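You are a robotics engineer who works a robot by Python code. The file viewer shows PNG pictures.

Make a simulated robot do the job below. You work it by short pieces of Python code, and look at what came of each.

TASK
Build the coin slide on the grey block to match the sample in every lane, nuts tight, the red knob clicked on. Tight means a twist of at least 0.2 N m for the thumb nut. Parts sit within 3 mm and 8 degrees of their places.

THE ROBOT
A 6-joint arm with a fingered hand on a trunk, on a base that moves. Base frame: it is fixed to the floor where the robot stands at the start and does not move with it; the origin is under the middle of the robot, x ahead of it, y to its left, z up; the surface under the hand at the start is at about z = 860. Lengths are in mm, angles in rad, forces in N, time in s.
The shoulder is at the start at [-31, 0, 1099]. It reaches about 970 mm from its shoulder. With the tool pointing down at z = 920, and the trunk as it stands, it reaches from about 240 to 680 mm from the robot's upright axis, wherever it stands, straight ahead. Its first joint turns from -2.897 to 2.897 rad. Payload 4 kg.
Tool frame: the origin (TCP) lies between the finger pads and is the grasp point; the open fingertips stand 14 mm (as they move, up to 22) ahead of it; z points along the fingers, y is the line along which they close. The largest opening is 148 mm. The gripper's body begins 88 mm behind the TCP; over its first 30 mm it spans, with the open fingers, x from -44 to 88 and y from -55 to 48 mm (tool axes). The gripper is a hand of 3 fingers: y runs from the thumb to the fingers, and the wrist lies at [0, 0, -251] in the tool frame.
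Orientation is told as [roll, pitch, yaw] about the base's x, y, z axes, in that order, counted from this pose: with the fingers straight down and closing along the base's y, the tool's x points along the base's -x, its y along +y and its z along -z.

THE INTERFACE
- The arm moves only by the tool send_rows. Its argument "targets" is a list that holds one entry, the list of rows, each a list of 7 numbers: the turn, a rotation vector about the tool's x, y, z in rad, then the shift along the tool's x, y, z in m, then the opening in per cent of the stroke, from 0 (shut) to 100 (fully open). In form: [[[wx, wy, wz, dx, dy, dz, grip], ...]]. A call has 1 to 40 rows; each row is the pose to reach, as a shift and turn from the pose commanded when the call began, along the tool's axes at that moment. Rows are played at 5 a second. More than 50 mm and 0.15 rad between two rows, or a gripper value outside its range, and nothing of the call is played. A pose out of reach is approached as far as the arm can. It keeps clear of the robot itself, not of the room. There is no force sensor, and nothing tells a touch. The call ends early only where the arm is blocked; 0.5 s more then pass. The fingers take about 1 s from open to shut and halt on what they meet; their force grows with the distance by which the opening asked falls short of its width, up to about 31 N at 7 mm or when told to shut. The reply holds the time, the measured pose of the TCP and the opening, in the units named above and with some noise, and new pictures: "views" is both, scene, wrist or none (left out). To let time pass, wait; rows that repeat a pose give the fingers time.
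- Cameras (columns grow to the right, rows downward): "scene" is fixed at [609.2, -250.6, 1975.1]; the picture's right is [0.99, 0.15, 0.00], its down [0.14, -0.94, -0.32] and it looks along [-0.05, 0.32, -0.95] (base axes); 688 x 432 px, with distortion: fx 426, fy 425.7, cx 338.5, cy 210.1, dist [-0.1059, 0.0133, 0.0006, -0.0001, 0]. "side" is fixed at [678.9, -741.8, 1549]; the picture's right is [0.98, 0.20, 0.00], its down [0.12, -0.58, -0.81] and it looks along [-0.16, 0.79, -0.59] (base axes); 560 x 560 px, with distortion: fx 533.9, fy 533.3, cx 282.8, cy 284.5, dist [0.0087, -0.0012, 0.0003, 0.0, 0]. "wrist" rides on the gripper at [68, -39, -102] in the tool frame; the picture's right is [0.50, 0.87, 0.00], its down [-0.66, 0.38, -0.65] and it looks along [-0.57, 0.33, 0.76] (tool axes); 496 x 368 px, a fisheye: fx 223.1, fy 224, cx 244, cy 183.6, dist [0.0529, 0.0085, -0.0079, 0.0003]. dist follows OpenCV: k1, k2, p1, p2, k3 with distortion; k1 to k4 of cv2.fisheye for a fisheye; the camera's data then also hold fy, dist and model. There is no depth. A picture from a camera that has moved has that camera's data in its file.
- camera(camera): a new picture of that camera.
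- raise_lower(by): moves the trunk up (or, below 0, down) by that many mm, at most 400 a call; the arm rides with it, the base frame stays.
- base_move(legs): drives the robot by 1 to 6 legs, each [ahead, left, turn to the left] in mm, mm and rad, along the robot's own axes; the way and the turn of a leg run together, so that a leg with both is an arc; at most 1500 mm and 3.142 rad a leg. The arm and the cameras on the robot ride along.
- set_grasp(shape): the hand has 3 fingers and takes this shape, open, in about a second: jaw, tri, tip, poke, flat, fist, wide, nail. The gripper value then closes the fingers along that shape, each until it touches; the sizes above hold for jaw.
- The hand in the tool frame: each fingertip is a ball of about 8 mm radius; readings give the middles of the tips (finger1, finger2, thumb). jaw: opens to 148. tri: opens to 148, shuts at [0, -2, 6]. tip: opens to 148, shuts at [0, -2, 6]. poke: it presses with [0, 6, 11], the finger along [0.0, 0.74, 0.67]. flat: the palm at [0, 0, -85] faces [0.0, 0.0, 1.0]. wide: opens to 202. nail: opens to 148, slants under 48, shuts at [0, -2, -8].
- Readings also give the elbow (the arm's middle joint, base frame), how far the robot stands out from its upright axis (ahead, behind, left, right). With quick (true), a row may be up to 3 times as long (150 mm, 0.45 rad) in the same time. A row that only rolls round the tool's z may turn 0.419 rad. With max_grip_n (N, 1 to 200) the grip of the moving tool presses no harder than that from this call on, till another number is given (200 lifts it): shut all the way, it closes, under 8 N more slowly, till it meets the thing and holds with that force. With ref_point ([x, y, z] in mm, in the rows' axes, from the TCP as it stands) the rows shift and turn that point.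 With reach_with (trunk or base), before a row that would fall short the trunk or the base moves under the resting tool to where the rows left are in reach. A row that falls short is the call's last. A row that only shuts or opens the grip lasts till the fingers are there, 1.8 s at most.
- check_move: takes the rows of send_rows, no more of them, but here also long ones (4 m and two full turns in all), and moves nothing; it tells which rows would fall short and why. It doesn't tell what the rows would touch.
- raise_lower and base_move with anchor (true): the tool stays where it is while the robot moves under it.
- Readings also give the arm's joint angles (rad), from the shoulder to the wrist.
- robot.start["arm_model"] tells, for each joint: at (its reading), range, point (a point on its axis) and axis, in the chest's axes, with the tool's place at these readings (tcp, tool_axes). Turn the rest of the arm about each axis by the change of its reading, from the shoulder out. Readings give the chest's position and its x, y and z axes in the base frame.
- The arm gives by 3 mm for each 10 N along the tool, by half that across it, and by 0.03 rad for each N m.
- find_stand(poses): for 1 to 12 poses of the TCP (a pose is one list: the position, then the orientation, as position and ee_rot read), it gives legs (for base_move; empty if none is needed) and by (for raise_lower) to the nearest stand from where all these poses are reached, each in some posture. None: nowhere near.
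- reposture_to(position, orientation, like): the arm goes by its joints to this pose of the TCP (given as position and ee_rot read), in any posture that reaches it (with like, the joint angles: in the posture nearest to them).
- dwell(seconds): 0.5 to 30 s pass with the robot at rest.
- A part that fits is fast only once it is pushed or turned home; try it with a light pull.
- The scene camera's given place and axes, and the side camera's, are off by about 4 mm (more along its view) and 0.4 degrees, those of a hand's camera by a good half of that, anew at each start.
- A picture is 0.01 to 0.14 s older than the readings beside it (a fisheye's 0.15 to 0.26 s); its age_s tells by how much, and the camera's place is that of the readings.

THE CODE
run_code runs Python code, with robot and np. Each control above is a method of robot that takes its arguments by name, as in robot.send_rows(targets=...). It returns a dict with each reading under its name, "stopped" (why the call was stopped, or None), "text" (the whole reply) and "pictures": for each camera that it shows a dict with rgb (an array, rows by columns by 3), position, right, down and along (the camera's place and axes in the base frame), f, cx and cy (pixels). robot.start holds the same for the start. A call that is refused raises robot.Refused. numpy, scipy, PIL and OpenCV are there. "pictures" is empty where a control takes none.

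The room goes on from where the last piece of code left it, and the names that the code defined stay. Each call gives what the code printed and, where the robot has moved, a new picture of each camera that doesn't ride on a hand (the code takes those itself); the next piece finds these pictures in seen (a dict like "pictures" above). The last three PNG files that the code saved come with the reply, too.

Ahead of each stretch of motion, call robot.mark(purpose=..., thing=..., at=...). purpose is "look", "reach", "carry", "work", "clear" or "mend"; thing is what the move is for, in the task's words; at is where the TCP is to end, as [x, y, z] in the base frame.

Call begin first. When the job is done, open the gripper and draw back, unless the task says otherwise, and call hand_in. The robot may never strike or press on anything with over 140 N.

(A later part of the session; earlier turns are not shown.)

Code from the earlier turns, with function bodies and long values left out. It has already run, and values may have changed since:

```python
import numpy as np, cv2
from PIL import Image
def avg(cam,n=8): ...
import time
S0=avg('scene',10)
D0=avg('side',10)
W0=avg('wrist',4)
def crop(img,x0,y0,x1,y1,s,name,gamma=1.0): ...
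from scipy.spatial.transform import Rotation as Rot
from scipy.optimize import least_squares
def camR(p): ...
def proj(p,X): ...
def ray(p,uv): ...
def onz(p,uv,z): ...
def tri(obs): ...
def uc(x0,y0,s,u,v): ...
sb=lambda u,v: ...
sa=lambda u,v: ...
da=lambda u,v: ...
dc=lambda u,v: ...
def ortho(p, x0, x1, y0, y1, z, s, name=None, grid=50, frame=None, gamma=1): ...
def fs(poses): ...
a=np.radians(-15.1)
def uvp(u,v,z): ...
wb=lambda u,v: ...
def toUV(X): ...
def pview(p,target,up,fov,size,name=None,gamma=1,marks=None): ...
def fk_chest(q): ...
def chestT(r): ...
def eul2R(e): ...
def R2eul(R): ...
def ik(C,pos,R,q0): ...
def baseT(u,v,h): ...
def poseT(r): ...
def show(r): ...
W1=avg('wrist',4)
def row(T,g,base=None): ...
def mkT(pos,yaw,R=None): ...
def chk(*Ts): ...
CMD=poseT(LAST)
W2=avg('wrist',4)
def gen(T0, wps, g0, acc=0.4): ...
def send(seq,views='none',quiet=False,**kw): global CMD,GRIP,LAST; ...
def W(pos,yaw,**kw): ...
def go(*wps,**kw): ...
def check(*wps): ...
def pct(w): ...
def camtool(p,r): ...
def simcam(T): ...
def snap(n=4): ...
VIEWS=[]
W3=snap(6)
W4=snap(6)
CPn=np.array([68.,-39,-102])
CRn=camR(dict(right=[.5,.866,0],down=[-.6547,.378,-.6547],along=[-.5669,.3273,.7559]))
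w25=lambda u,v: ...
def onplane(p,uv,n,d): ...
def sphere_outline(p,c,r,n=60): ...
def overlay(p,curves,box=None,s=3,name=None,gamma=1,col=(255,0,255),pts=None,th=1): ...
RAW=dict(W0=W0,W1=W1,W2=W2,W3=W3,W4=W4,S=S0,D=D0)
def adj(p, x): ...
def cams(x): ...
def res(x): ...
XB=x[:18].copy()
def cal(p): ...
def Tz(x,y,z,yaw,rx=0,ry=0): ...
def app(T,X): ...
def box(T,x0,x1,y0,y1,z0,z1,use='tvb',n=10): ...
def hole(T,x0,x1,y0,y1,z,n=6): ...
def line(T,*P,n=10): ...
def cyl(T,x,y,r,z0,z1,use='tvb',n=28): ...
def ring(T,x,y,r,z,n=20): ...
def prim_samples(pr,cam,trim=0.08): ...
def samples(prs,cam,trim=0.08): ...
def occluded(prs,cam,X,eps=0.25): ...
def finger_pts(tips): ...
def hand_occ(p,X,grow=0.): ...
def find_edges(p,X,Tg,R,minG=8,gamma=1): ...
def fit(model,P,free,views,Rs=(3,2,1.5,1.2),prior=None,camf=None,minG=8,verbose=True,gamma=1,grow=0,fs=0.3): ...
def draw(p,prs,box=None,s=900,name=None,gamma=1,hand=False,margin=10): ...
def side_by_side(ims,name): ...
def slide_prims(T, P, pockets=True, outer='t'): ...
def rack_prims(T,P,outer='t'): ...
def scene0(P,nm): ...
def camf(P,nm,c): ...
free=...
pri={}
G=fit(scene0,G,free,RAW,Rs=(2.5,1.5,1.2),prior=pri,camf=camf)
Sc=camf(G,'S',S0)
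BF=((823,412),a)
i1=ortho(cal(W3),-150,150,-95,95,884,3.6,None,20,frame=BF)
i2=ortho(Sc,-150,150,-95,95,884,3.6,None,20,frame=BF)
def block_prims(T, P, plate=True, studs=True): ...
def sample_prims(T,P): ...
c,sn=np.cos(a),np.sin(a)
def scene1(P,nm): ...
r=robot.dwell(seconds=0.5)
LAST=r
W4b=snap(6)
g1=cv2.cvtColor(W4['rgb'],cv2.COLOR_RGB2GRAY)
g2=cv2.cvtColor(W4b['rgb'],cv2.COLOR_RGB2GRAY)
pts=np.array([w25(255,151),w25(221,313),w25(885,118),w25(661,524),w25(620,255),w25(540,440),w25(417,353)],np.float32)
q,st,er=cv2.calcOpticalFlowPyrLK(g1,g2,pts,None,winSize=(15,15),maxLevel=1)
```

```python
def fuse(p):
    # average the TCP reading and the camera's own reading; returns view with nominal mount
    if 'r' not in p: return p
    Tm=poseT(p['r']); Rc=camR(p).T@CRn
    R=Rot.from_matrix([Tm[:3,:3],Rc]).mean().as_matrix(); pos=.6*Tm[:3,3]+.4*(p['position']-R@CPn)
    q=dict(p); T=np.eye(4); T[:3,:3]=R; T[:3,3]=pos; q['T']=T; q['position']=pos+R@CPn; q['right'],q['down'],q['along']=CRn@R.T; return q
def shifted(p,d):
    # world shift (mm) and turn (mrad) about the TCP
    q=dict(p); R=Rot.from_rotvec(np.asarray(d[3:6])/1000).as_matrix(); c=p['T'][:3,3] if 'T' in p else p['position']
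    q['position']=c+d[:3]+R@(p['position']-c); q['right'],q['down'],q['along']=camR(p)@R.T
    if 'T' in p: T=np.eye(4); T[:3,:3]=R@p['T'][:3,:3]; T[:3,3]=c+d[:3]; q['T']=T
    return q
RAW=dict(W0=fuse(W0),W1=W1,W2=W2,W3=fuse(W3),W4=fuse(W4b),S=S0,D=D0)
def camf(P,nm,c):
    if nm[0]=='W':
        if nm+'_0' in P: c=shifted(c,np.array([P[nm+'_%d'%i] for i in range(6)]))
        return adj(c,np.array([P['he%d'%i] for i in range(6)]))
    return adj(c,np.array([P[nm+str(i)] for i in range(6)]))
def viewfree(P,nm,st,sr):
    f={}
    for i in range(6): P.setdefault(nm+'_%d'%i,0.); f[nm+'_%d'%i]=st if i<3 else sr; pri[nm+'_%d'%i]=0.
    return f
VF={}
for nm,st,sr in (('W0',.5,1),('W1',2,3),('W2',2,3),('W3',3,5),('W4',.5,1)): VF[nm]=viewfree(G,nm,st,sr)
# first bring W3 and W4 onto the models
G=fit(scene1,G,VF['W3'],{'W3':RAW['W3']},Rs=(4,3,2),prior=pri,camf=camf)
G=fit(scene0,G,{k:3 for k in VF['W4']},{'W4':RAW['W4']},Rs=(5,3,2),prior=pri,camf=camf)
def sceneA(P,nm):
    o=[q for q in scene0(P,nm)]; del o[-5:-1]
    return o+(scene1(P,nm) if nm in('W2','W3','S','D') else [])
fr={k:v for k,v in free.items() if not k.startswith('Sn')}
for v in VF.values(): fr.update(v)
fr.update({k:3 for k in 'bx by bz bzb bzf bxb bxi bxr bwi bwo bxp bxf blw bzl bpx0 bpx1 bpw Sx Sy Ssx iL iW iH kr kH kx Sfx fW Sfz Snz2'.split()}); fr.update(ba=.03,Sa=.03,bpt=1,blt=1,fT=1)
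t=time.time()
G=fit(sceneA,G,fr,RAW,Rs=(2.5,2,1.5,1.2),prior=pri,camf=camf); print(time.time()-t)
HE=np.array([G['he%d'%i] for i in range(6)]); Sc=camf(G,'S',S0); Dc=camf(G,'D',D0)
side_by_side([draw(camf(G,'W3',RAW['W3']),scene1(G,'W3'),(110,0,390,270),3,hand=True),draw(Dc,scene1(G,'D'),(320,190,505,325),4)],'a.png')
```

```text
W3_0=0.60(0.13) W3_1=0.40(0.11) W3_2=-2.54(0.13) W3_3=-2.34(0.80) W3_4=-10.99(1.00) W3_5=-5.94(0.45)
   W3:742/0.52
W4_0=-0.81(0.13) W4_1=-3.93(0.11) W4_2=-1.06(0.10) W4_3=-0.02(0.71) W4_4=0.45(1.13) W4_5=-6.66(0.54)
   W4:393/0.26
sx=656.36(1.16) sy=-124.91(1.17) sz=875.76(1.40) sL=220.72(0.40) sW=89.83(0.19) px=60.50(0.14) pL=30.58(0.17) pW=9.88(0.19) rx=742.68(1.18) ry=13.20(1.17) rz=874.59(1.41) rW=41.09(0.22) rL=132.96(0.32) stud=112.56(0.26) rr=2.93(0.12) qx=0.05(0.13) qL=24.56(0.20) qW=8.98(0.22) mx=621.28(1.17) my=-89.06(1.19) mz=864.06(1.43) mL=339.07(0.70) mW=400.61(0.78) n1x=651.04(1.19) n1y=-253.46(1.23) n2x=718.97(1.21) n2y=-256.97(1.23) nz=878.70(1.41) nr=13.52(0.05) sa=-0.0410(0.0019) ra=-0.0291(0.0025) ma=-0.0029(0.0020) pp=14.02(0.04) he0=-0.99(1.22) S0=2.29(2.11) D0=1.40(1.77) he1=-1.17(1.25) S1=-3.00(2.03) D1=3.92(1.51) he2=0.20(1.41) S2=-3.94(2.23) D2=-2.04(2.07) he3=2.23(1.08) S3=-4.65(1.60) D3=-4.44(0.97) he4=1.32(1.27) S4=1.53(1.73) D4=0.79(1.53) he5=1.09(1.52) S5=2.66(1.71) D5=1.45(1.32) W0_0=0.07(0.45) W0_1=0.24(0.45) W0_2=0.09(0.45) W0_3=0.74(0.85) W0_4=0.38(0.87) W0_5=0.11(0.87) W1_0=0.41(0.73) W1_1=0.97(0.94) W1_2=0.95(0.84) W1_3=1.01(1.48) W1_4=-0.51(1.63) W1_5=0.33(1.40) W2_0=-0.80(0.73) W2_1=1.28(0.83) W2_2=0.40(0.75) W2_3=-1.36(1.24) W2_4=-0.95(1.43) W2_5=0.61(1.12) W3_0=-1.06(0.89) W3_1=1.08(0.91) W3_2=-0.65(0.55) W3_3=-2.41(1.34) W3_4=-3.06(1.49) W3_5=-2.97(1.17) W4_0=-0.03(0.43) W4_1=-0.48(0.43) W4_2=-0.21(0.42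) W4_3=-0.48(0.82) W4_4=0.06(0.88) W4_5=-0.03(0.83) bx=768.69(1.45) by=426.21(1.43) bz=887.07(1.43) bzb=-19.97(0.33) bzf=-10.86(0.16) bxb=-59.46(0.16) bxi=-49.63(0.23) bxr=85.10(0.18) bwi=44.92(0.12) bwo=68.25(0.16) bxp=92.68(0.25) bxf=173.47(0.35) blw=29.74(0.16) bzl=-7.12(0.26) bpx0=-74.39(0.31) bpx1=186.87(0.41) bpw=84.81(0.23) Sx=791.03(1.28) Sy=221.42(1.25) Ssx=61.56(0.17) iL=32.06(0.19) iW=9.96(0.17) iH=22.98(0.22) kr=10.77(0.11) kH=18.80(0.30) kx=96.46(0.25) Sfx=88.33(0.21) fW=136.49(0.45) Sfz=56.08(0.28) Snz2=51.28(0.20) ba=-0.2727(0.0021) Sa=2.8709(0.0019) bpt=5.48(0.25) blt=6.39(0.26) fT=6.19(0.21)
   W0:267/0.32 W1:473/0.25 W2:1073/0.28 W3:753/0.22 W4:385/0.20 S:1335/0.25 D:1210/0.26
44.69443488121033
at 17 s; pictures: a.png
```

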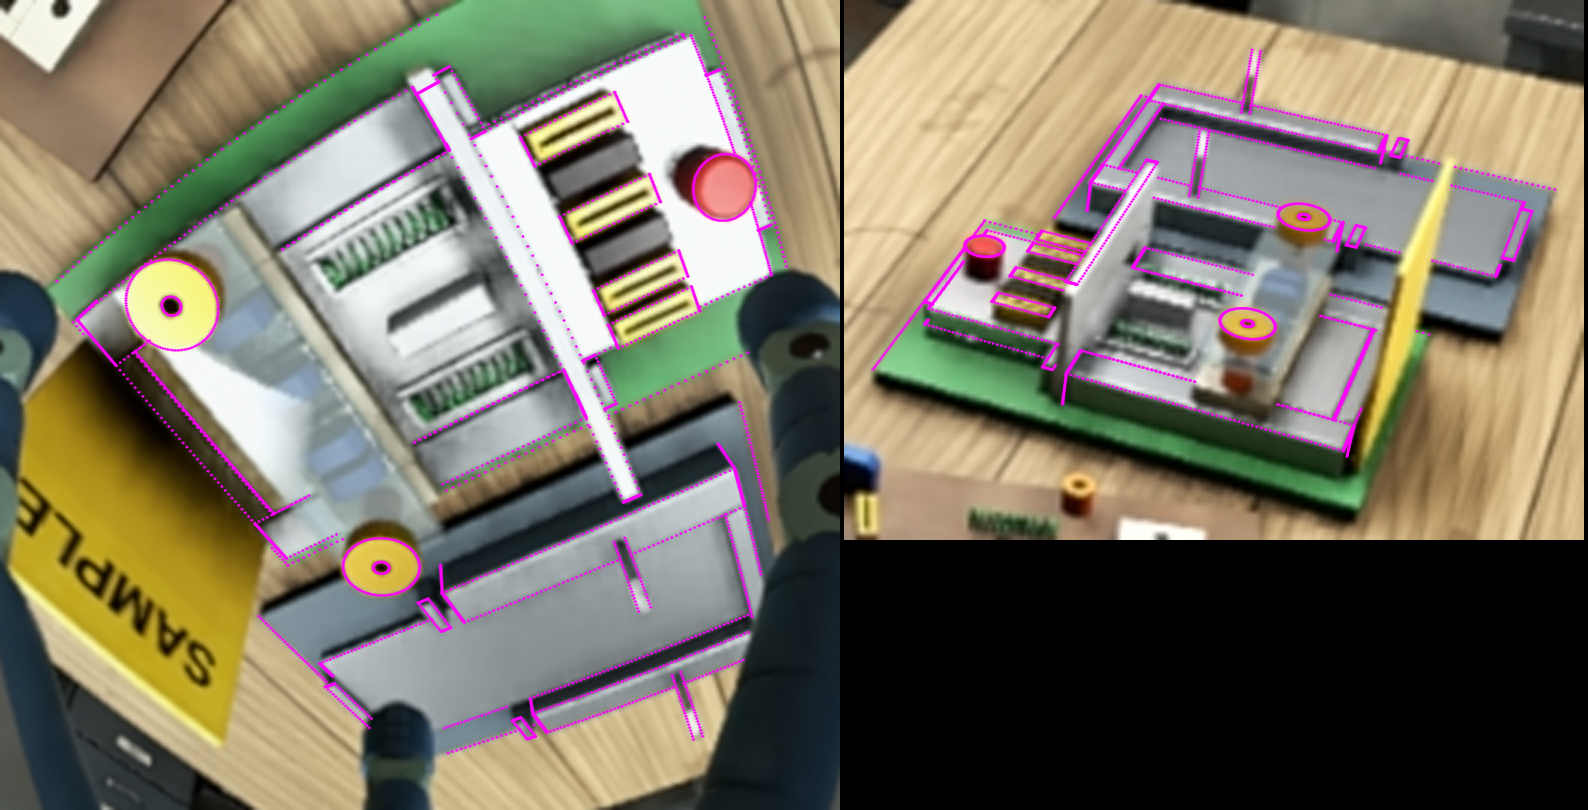

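```python
def slide_detail(T,P,use='tvb'):
    o=[box(T,P['fx']-P['fL']/2,P['fx']+P['fL']/2,-P['fWd']/2,P['fWd']/2,0,P['fH'],use,8)]
    for s in(-1,1):
        y=s*P['ty']; x0=P['tx']-P['tL']/2; x1=P['tx']+P['tL']/2; w=P['tW']/2; t=P['tt']; h=P['tH']
        o+=[box(T,x0-t,x1+t,y+w,y+w+t,0,h,'tb',8),box(T,x0-t,x1+t,y-w-t,y-w,0,h,'tb',8),box(T,x0-t,x0,y-w,y+w,0,h,'tb',3),box(T,x1,x1+t,y-w,y+w,0,h,'tb',3)]
    return o
G.update(fL=36,fWd=10,fx=-6,tx=-8,ty=30.5,tL=48,tW=13.5,tt=2,tH=4)
def Tslide(P,nm): return Tz(P['sx'],P['sy'],P['sz'],P['sa']) if nm in('W4','D') else Tz(P['Sx'],P['Sy'],P['bz'],P['Sa'])@Tz(P['Ssx'],0,P['bzf']+P['sH'],0)
V2={k:camf(G,k,RAW[k]) for k in('W3','W4','D')}
G=fit(lambda P,nm:slide_detail(Tslide(P,nm),P),G,dict(fx=2,fL=2,fWd=1,fH=3,tx=2,ty=1,tL=2,tW=1,tt=.5,tH=2),V2,Rs=(1.5,1.2,1))
ims=[]
for k in V2:
    prs=slide_detail(Tslide(G,k),G); ims.append(draw(V2[k],prs,None,480,gamma=2 if k!='W3' else 1,margin=4))
side_by_side(ims,'a.png')
```

```text
fx=-5.42(0.09) fL=35.18(0.17) fWd=9.85(0.17) fH=16.68(0.24) tx=-8.43(0.04) ty=30.01(0.04) tL=47.81(0.17) tW=13.95(0.11) tt=2.22(0.08) tH=4.97(0.12)
   W3:278/0.31 W4:246/0.33 D:246/0.42
at 17 s; pictures: a.png
```

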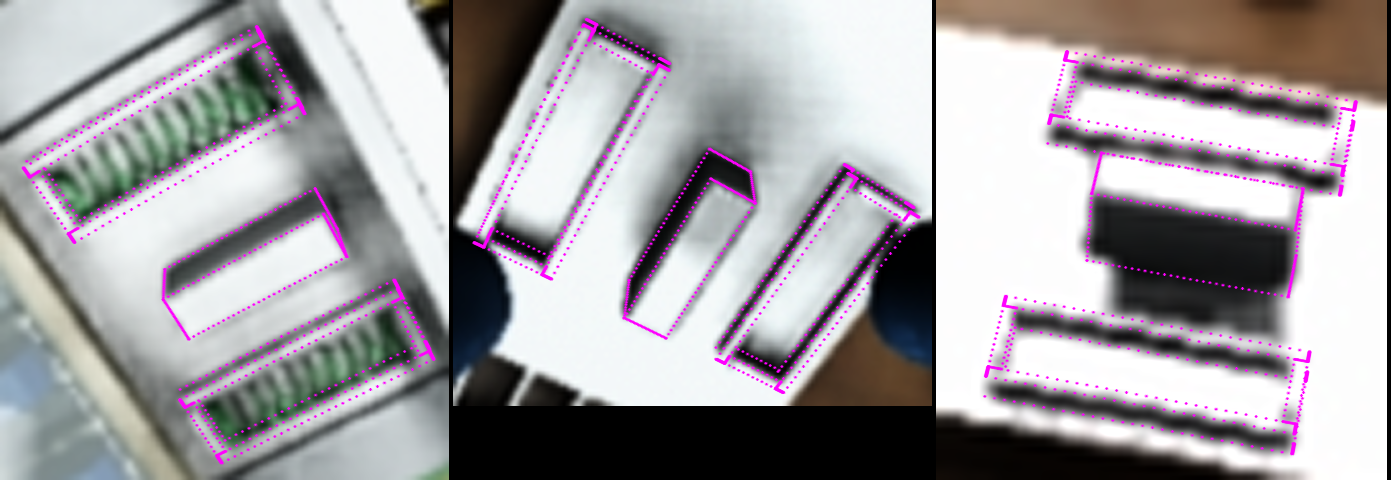

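```python
def rest(n=4,sec=0.5):
    global LAST
    LAST=robot.dwell(seconds=sec); p=fuse(snap(n)); VIEWS[-1]=p; T=p['T']
    print('rest pos',T[:3,3],'rot',R2eul(T[:3,:3])*1000,'dev',T[:3,3]-CMD[:3,3],(Rot.from_matrix(T[:3,:3]@CMD[:3,:3].T).as_rotvec()*1000).round(1),'w',LAST['gripper_width'],LAST['fingertips'])
    return p
Ts=Tz(G['sx'],G['sy'],G['sz'],G['sa'])
g=app(Ts,[G['fx'],4.0,12.5+6]); print(g)
g=g+[0.5,0,0]
robot.mark(purpose='reach',thing='slide',at=g.tolist())
go(W(g+[0,0,22],G['sa'],g=pct(29),v=12,b=10),W(g,G['sa'],v=7))
W5=rest()
def slideM(P,nm):
    T=Tz(P['sx'],P['sy'],P['sz'],P['sa'],P.get('srx',0),P.get('sry',0)); o=slide_prims(T,P); del o[1]
    return o+slide_detail(T,P)
P5=fit(slideM,G,dict(sx=3,sy=3,sz=3,sa=.02),{'W5':cal(W5)},Rs=(4,2,1.2))
print('fin in tool',app(np.linalg.inv(W5['T'])@Tz(P5['sx'],P5['sy'],P5['sz'],P5['sa']),[G['fx'],0,0]))
draw(cal(W5),slideM(P5,''),(100,30,390,300),1100,'a.png',hand=True)
```

```text
[ 651.11 -120.69  894.26]
t 19.2 pos [649.9, -120.4, 897.0] rot [-0.001, 0.001, -0.038] dev [-1.71  0.29  2.74] [-1.  1.  3.] w 29.7 tips [[19.0, 11.1, 4.8], [-19.2, 11.6, 6.0], [0.3, -17.9, 4.4]]
["joints allow a turn about the tool's z of: [5.411, -0.524]"]
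rest pos [ 650.53 -120.03  897.48] rot [ -3.27   1.21 -37.61] dev [-1.07  0.66  3.21] [-3.2  1.3  3.4] w 28.1 [[18.9, 9.7, 6.1], [-19.8, 12.1, 5.9], [-0.3, -19.8, 4.6]]
sx=656.39(0.05) sy=-124.17(0.05) sz=877.18(0.09) sa=-0.0386(0.0011)
   W5:232/0.36
fin in tool [-0.61 -3.85 20.3 ]
at 20 s; pictures: scene, side, a.png
```

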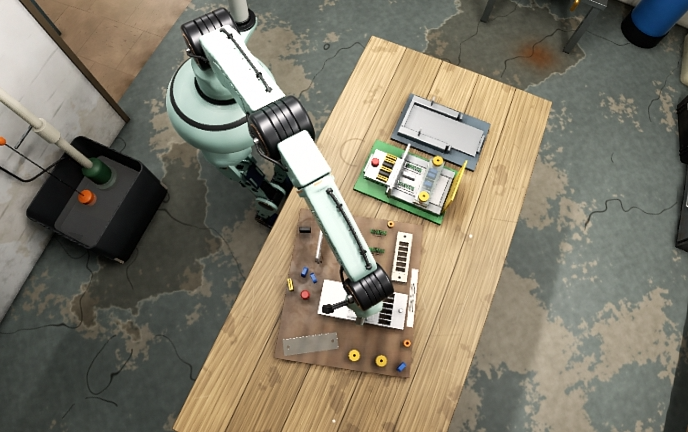

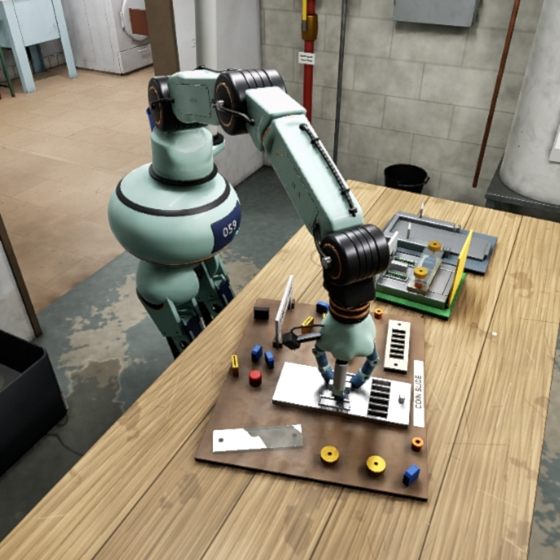

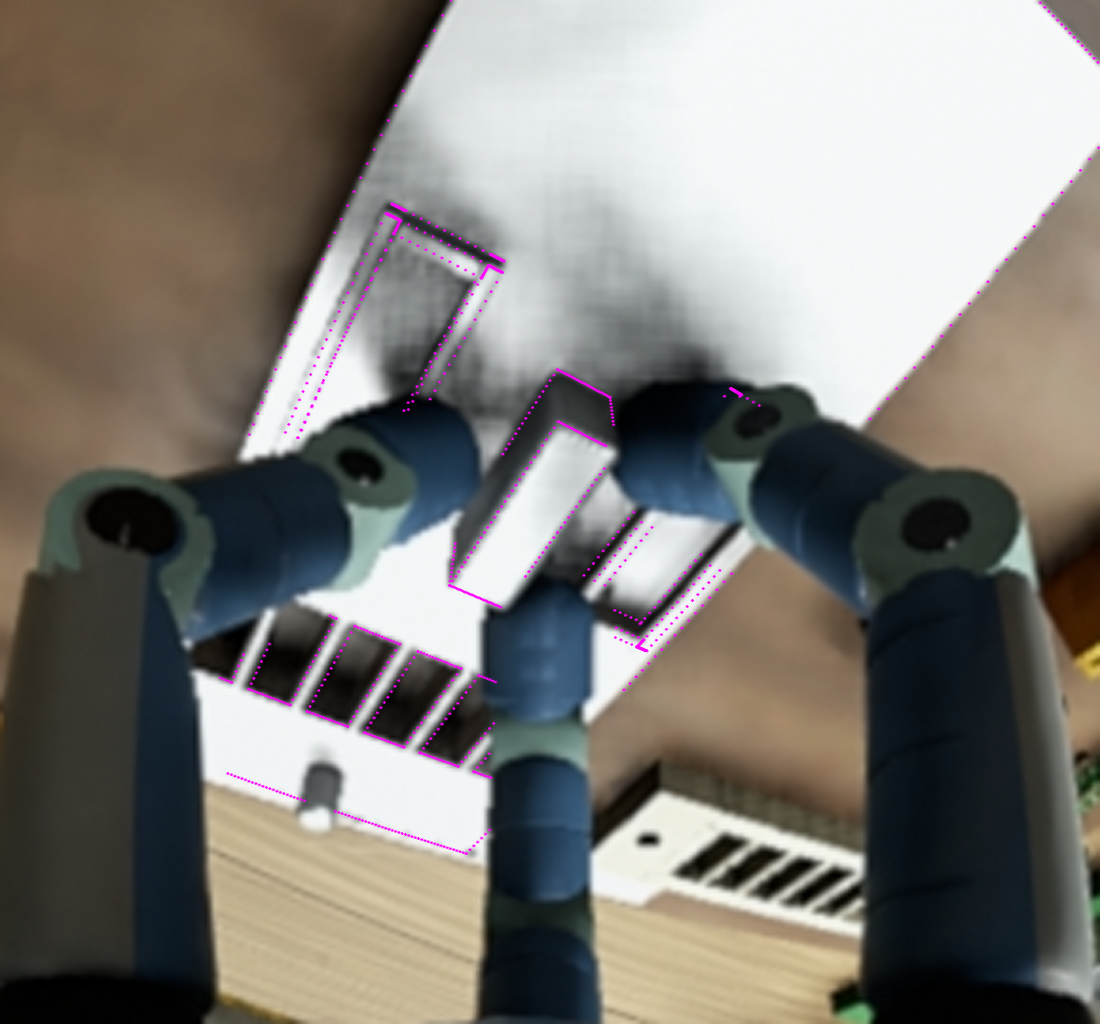

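```python
D1=avg('side',4); D1c=camf(G,'D',D1)
T=W5['T']; tips=app(T,W5['r']['fingertips']); print(tips, app(np.linalg.inv(Tz(P5['sx'],P5['sy'],P5['sz'],P5['sa'])),tips))
i1=overlay(D1c,[sphere_outline(D1c,c,8) for c in tips],(305,335,385,415),8)
c5=cal(W5); i2=overlay(c5,[sphere_outline(c5,c,8) for c in tips],(190,110,320,240),5,gamma=0.55)
side_by_side([i1,i2],'a.png')
```

```text
[[ 632.   -109.64  891.37]
 [ 670.77 -108.7   891.51]
 [ 650.08 -139.84  892.94]] [[-24.92  13.58  14.18]
 [ 13.77  16.02  14.33]
 [ -5.69 -15.9   15.76]]
at 20 s; pictures: a.png
```

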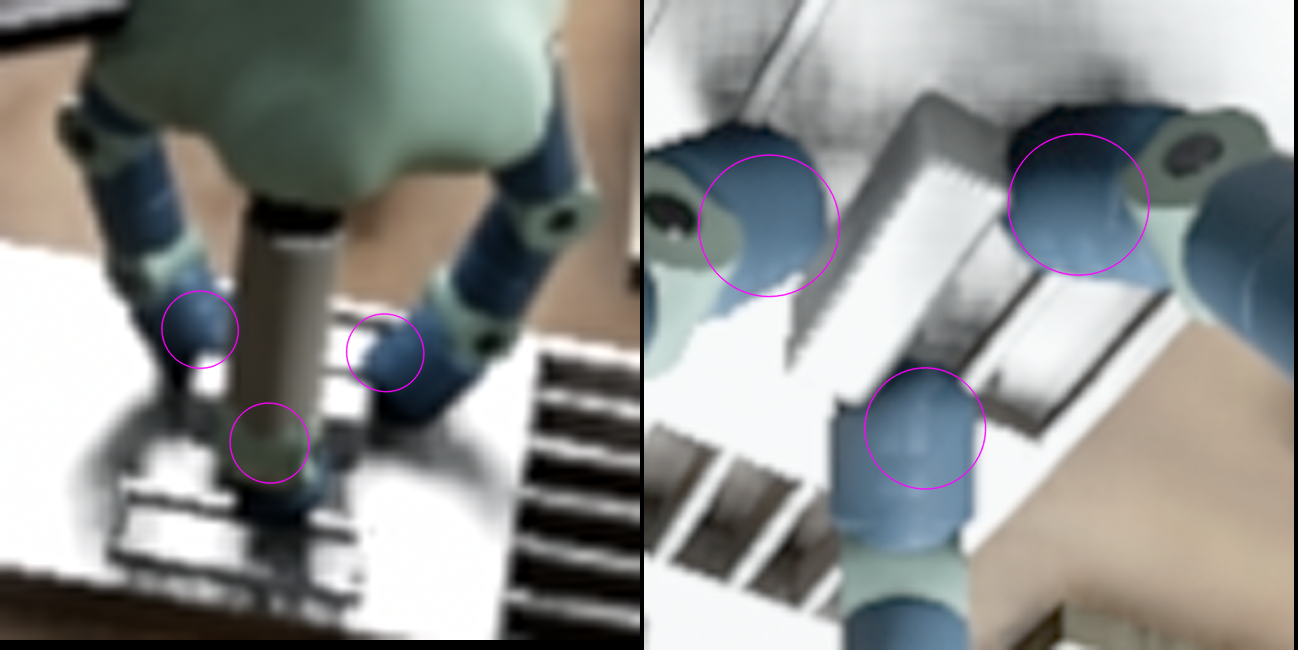

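```python
T=CMD.copy(); T[2,3]+=1.5
send([(T,0)])
send([(T,0)],quiet=True) if LAST['gripper_width']>22 else None
W6=rest()
P6=fit(slideM,P5,dict(sx=3,sy=3,sz=3,sa=.02,srx=.02,sry=.02) if P5.update(srx=0,sry=0) is None else 0,{'W6':cal(W6)},Rs=(4,2,1.2))
print('fin in tool',app(np.linalg.inv(W6['T'])@Tz(P6['sx'],P6['sy'],P6['sz'],P6['sa']),[G['fx'],0,0]))
c6=cal(W6); tips=app(W6['T'],W6['r']['fingertips'])
side_by_side([draw(c6,slideM(P6,''),(100,30,390,300),700,hand=True),overlay(c6,[sphere_outline(c6,c,8) for c in tips],(190,110,320,240),5,gamma=0.55)],'a.png')
```

```text
t 20.4 pos [650.5, -120.0, 897.4] rot [0.001, 0.001, -0.038] dev [-1.11  0.69  1.64] [1. 1. 3.] w 12.7 tips [[14.0, 9.3, 6.8], [-15.6, 10.3, 6.2], [-0.5, -16.1, 7.0]]
["joints allow a turn about the tool's z of: [5.411, -0.524]"]
rest pos [ 649.84 -119.02  898.57] rot [  2.97   4.26 -38.95] dev [-1.77  1.66  2.81] [3.1 4.1 2.1] w 14.5 [[10.8, 7.3, 8.2], [-16.0, 9.4, 5.4], [0.0, -16.8, 6.0]]
sx=656.77(0.05) sy=-124.25(0.06) sz=877.89(0.10) sa=-0.0436(0.0012) srx=-0.0060(0.0033) sry=-0.0002(0.0012)
   W6:237/0.27
fin in tool [-1.8  -4.99 20.65]
at 21 s; pictures: scene, side, a.png
```

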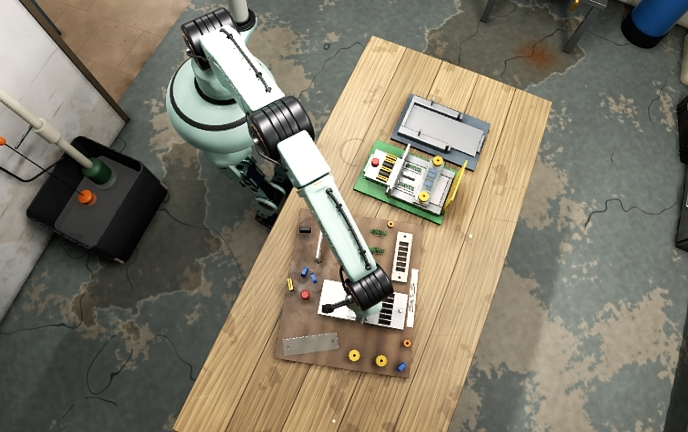

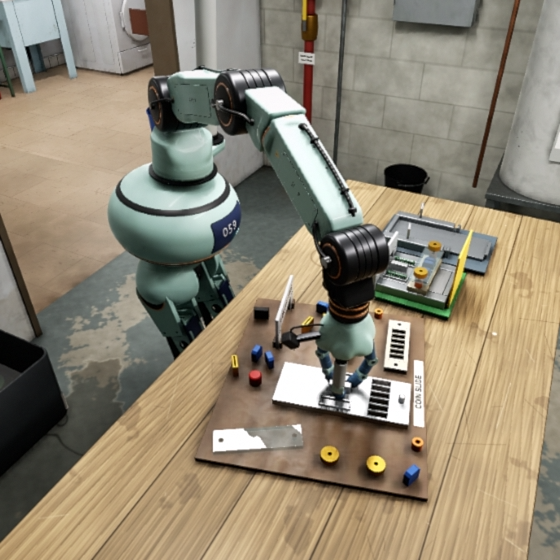

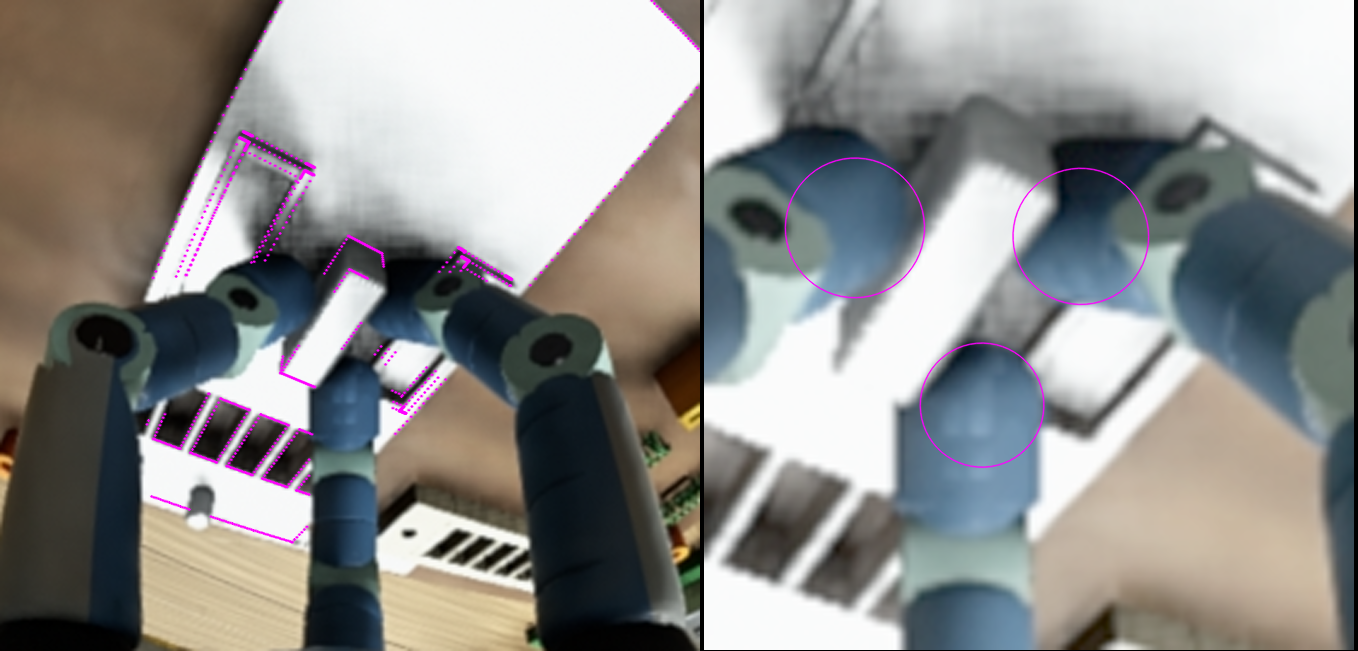

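```python
Tb=Tz(G['bx'],G['by'],G['bz'],G['ba'])
robot.mark(purpose='carry',thing='slide',at=app(Tb,[56,4,20]).tolist())
p0=CMD[:3,3].copy()
go(W(p0+[0,0,12],G['sa'],v=6,b=5),W(p0+[0,0,45],G['sa'],v=16))
W7=rest()
Hs=np.linalg.inv(W6['T'])@Tz(P6['sx'],P6['sy'],P6['sz'],P6['sa'],P6['srx'],P6['sry'])
def setpose(P,k,T):
    e=Rot.from_matrix(T[:3,:3]).as_euler('xyz'); P=dict(P); P.update({k+'x':T[0,3],k+'y':T[1,3],k+'z':T[2,3],k+'a':e[2],k+'rx':e[0],k+'ry':e[1]}); return P
def getpose(P,k): return Tz(P[k+'x'],P[k+'y'],P[k+'z'],P[k+'a'],P.get(k+'rx',0),P.get(k+'ry',0))
def six(k,t=3,r=.03): return {k+'x':t,k+'y':t,k+'z':t,k+'a':r,k+'rx':r,k+'ry':r}
P7=fit(slideM,setpose(P6,'s',W7['T']@Hs),six('s'),{'W7':cal(W7)},Rs=(4,2,1.2))
Hs=np.linalg.inv(W7['T'])@getpose(P7,'s'); print('fin in tool',app(Hs,[G['fx'],0,0]))
draw(cal(W7),slideM(P7,''),(60,0,440,300),900,'a.png',hand=True)
```

```text
t 22.6 pos [651.1, -122.0, 938.3] rot [0.001, 0.002, -0.037] dev [-0.51 -1.31 -2.46] [1. 2. 4.] w 13.0 tips [[3.0, 6.2, 4.5], [-6.7, 6.3, 2.3], [0.0, -14.7, 4.9]]
["joints allow a turn about the tool's z of: [5.411, -0.524]"]
rest pos [ 651.44 -121.83  938.39] rot [  1.99   3.13 -37.12] dev [-0.17 -1.15 -2.38] [2.1 3.1 3.9] w 13.1 [[3.0, 6.2, 4.5], [-6.7, 6.3, 2.3], [0.0, -14.7, 4.9]]
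sx=658.55(0.05) sy=-126.89(0.06) sz=918.77(0.10) sa=-0.0323(0.0013) srx=0.0135(0.0038) sry=-0.0173(0.0010)
   W7:260/0.31
fin in tool [-1.93 -4.86 19.69]
at 23 s; pictures: scene, side, a.png
```

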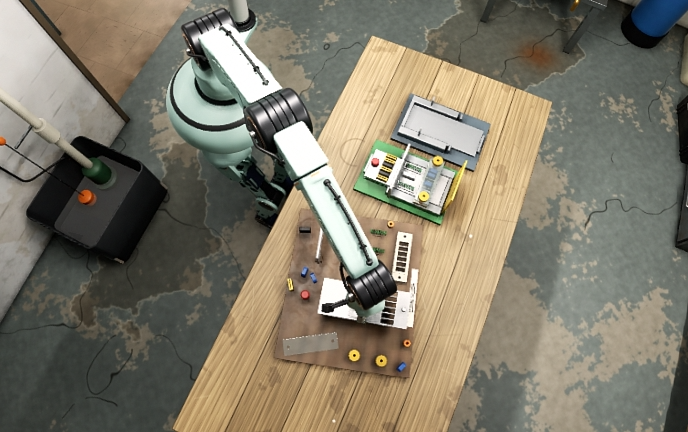

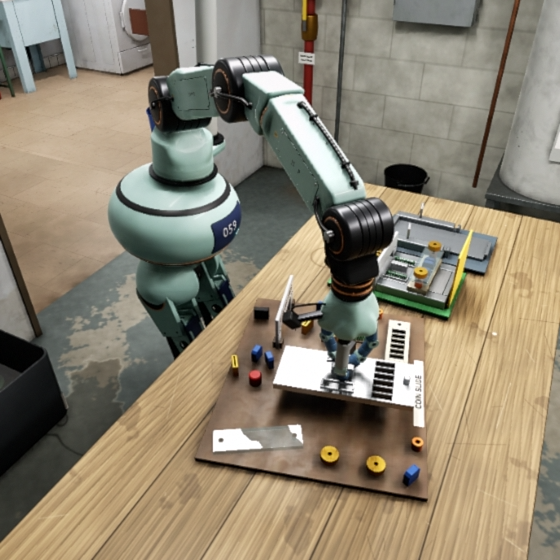

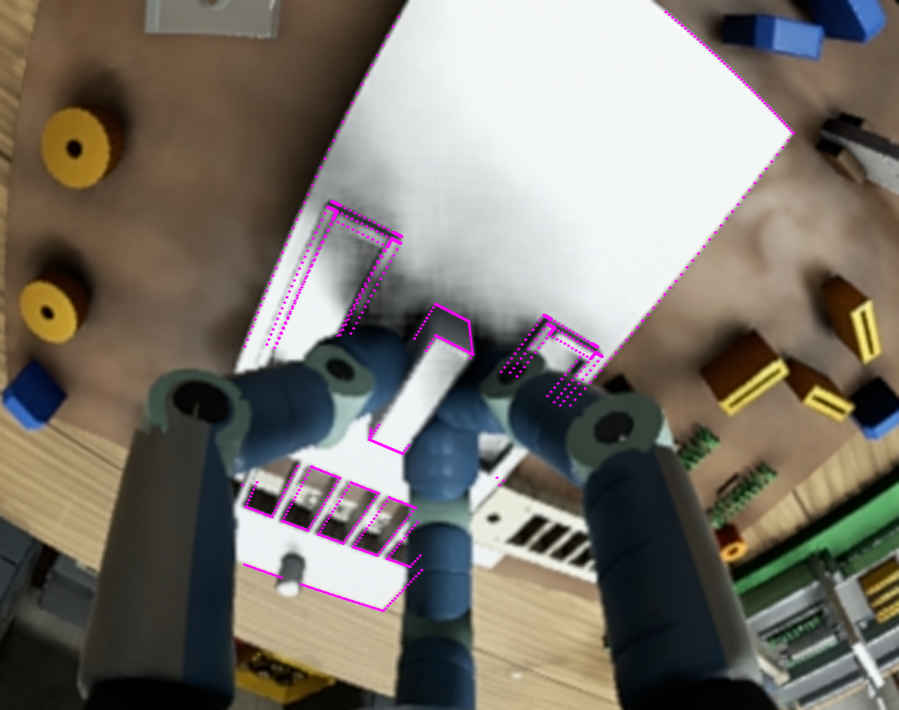

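```python
def tool_for(Tobj,H,level=True):
    T=Tobj@np.linalg.inv(H)
    if level:
        yaw=R2eul(T[:3,:3])[2]; R=eul2R([0,0,yaw]); T=np.eye(4); T[:3,:3]=R; T[:3,3]=Tobj[:3,3]-R@H[:3,3]
    return T
Tgoal=Tb@Tz(61.8,0,G['bzf']+G['sH'],0)
Th=tool_for(Tz(0,0,22,0)@Tgoal,Hs); ph=Th[:3,3]; yh=R2eul(Th[:3,:3])[2]; print(ph,yh)
wp=[W([655,-90,1015],-0.05,v=30,b=60),W([690,150,1045],-0.12,v=36,b=80),W([745,350,1045],-0.22,v=36,b=60),W([ph[0],ph[1],1000],yh,v=30,b=30),W(ph,yh,v=16)]
check(*wp)
go(*wp)
W8=rest()
def pairM(P,nm): return slideM(P,nm)+block_prims(getpose(P,'b'),P)
P8=setpose(P7,'s',W8['T']@Hs)
draw(cal(W8),pairM(P8,''),(30,0,460,300),1200,'a.png',hand=True)
```

```text
[822.46 416.23 928.79] -0.27782104396009266
25 rows: every row is in reach
t 28.5 pos [824.8, 413.5, 942.7] rot [-0.004, -0.005, -0.279] dev [ 2.34 -2.73 13.91] [-5. -4. -1.] w 13.1 tips [[8.6, 3.4, 5.4], [0.6, 6.9, -1.5], [-0.4, -16.6, 5.0]]
["joints allow a turn about the tool's z of: [4.189, -1.745]"]
rest pos [824.41 413.93 942.09] rot [  -4.94   -3.96 -276.95] dev [ 1.95 -2.3  13.3 ] [-5.8 -2.5  0.9] w 13.1 [[8.6, 3.4, 5.4], [0.6, 6.9, -1.5], [-0.4, -16.6, 5.0]]
at 29 s; pictures: scene, side, a.png
```

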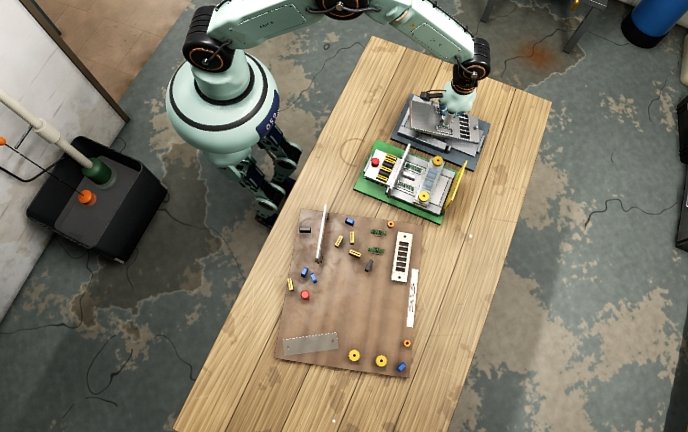

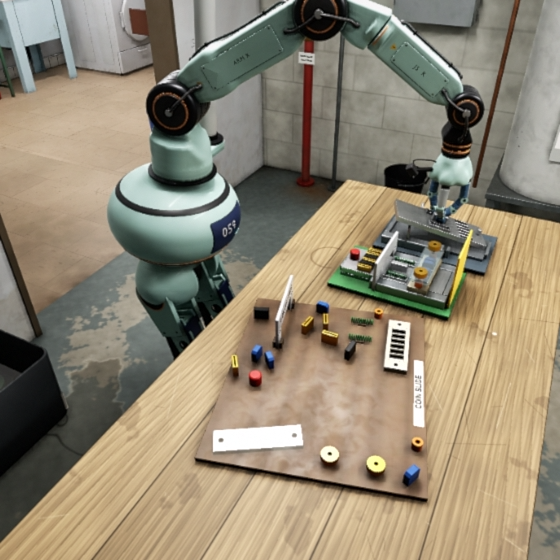

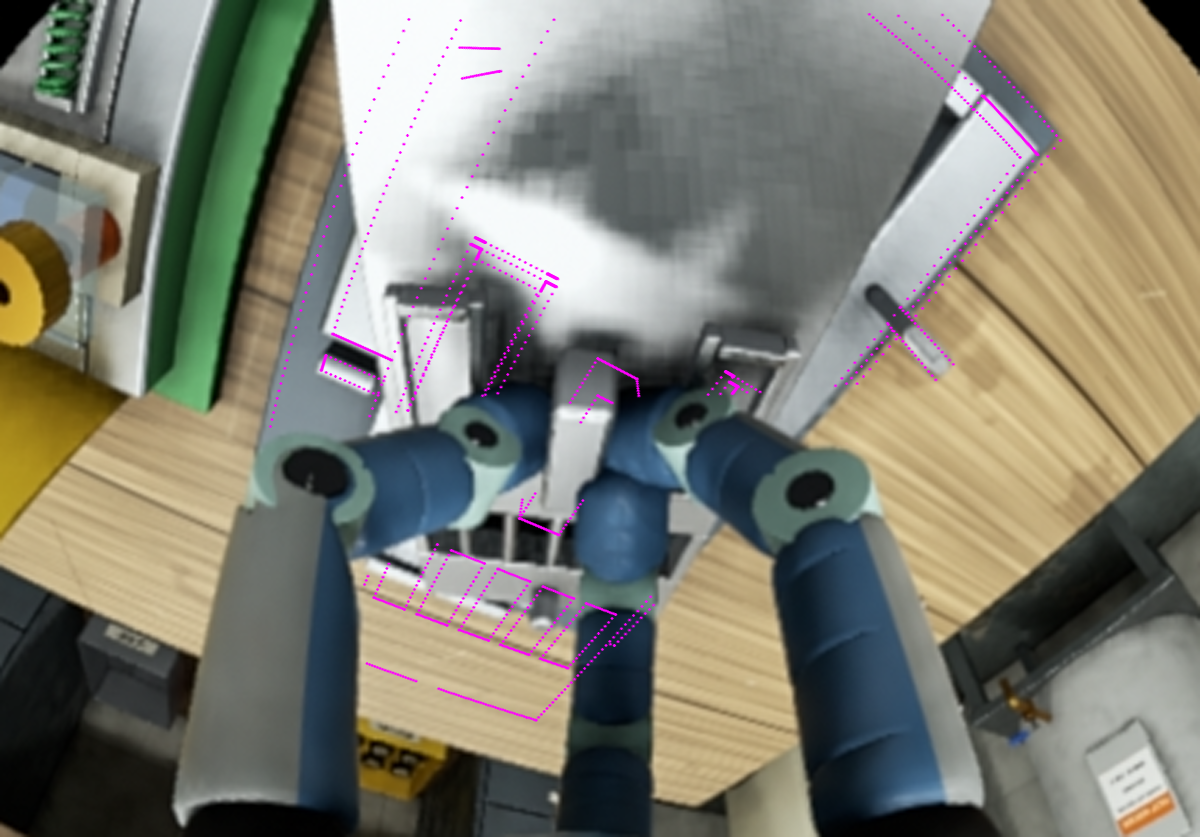

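```python
S1=avg('scene',3); D1=avg('side',3)
i1=overlay(S1,[],(380,80,500,180),6); i2=overlay(D1,[],(365,180,505,290),5.4)
side_by_side([i1,i2],'a.png')
print(LAST['text'])
```

```text
clock: 29.1
position: [824.8, 413.6, 942.7]
ee_rot: [-0.005, -0.005, -0.277]
gripper_width: 13.1
shape: jaw
fingertips: [[8.6, 3.4, 5.4], [0.6, 6.9, -1.5], [-0.4, -16.6, 5.0]]
joint angles: [-0.216, 0.834, 0.0, 1.3, -0.028, 0.934, -1.26]
elbow: [525.6, 410.0, 1364.2]
trunk travel left (down, up): [-313.0, 4.0]
robot x, y, heading: [214.2, 400.5, -0.2]
stands out: [647.0, 260.0, 348.0, 260.0]
chest position: [175.7, 411.7, 1168.6]
chest axes: [[0.9776, -0.1973, -0.0729], [0.1979, 0.9802, 0.0006], [0.0713, -0.0151, 0.9973]]
at 29 s; pictures: a.png
```

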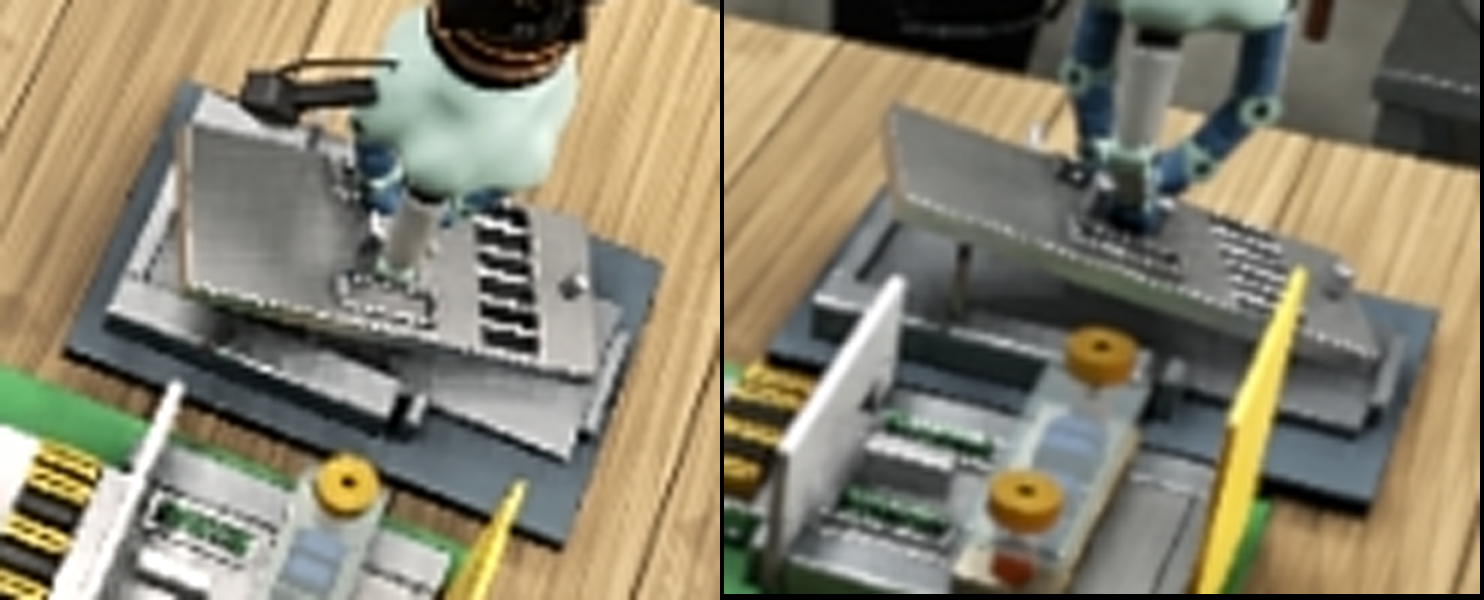

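```python
S1c=camf(G,'S',S1); D1c=camf(G,'D',D1)
cor=np.array([[-110,-45,0],[-110,45,0],[110,-45,0],[110,45,0.]])
us=np.array([uc(380,80,6,*q) for q in [(188,285),(190,122),(588,372),(585,215)]]); ud=np.array([uc(365,180,5.4,*q) for q in [(176,192),(168,106),(656,352),(616,255)]])
f=lambda x:np.r_[(proj(S1c,app(Tz(*x),cor))-us).ravel(),(proj(D1c,app(Tz(*x),cor))-ud).ravel()]
s=least_squares(f,[825,410,925,0,0,.3]); print(s.x,s.fun.round(1))
P8=setpose(P8,'s',Tz(*s.x))
P8=fit(slideM,P8,six('s'),{'S':S1c,'D':D1c},Rs=(2,1.5))
P8=fit(slideM,P8,six('s'),{'S':S1c,'D':D1c,'W8':cal(W8)},Rs=(4,3,2,1.5))
H8=np.linalg.inv(W8['T'])@getpose(P8,'s'); print('fin in tool',app(H8,[G['fx'],0,0]))
Tsb=np.linalg.inv(Tb)@getpose(P8,'s'); print('bottom corners in block frame\n',app(Tsb,cor-[0,0,11]))
print('tips in slide frame',app(np.linalg.inv(H8),W8['r']['fingertips']))
print('stud tops in slide frame',app(np.linalg.inv(Tsb),[[0,-56.3,44],[0,56.3,44]]))
draw(cal(W8),pairM(P8,''),(30,0,460,300),1000,'a.png',hand=True)
```

```text
[824.15 412.2  919.     0.09  -0.03   0.3 ] [ 0.1 -0.4 -0.9 -0.8  1.7  0.5 -0.1  0.2  0.4  0.6 -0.9 -0.6  0.1  0.6 -0.2 -0.1]
sx=823.97(0.12) sy=409.97(0.26) sz=919.76(0.24) sa=0.0913(0.0030) srx=0.0019(0.0035) sry=0.2999(0.0019)
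   S:483/0.46 D:427/0.39
sx=823.86(0.09) sy=408.39(0.08) sz=920.39(0.14) sa=0.0960(0.0015) srx=-0.0048(0.0026) sry=0.3029(0.0011)
   S:479/0.51 D:433/0.39 W8:187/0.63
fin in tool [ 3.92 -7.26 20.1 ]
bottom corners in block frame
 [[-26.77 -83.33  55.84]
 [-59.33   0.57  55.43]
 [169.1   -7.64  -9.78]
 [136.54  76.27 -10.19]]
tips in slide frame [[-10.26  11.66  13.87]
 [ -4.01  12.    23.07]
 [ -9.38 -10.25  14.6 ]]
stud tops in slide frame [[-73.33 -29.43 -11.87]
 [-34.59  75.54   0.74]]
at 29 s; pictures: a.png
```

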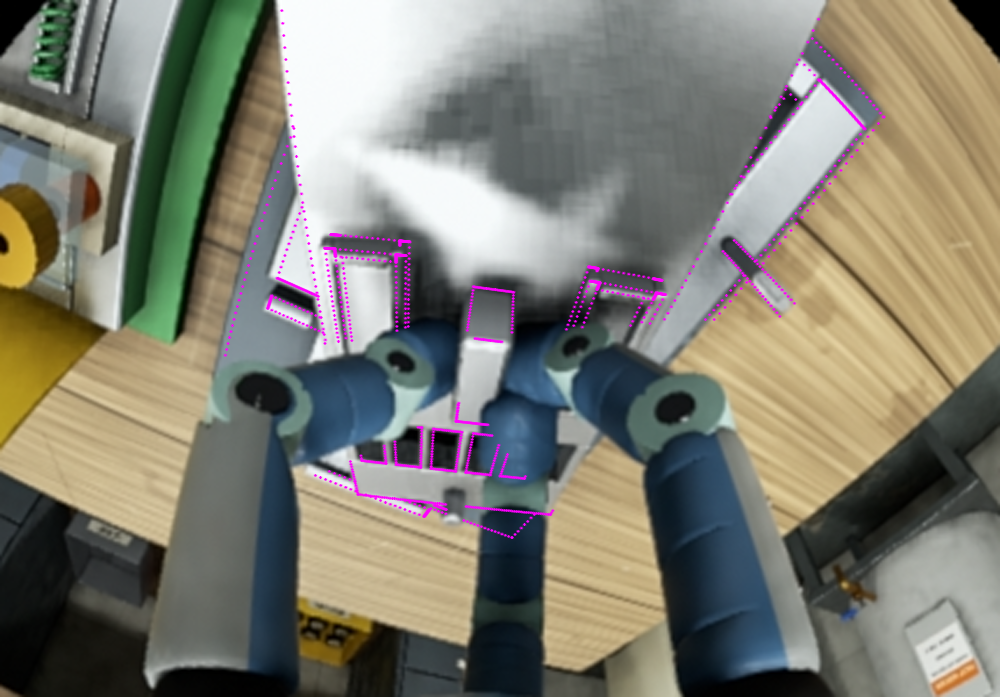

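```python
robot.mark(purpose='mend',thing='slide',at=[824,416,953])
T1=W8['T'].copy(); T1[:3,:3]=CMD[:3,:3]; T1[2,3]+=13
go(dict(T=T1,v=7))
W9=rest()
S1c=camf(G,'S',avg('scene',2)); D1c=camf(G,'D',avg('side',2))
P9=setpose(P8,'s',W9['T']@H8)
side_by_side([draw(cal(W9),pairM(P9,''),(30,0,460,300),800,hand=True),draw(D1c,slideM(P9,''),(365,170,505,290),5)],'a.png')
```

```text
t 30.6 pos [826.9, 414.1, 954.3] rot [0.003, -0.002, -0.281] dev [ 2.49  0.17 -0.79] [ 2. -3. -3.] w 13.0 tips [[7.7, 4.4, 6.0], [0.6, 6.9, -1.5], [-0.4, -16.6, 5.0]]
["joints allow a turn about the tool's z of: [4.189, -1.745]"]
rest pos [826.81 414.52 953.64] rot [   2.45   -1.6  -280.57] dev [ 2.4   0.59 -1.45] [ 1.9 -2.2 -2.7] w 13.0 [[7.7, 4.4, 6.0], [0.6, 6.9, -1.5], [-0.4, -16.6, 5.0]]
at 31 s; pictures: scene, side, a.png
```

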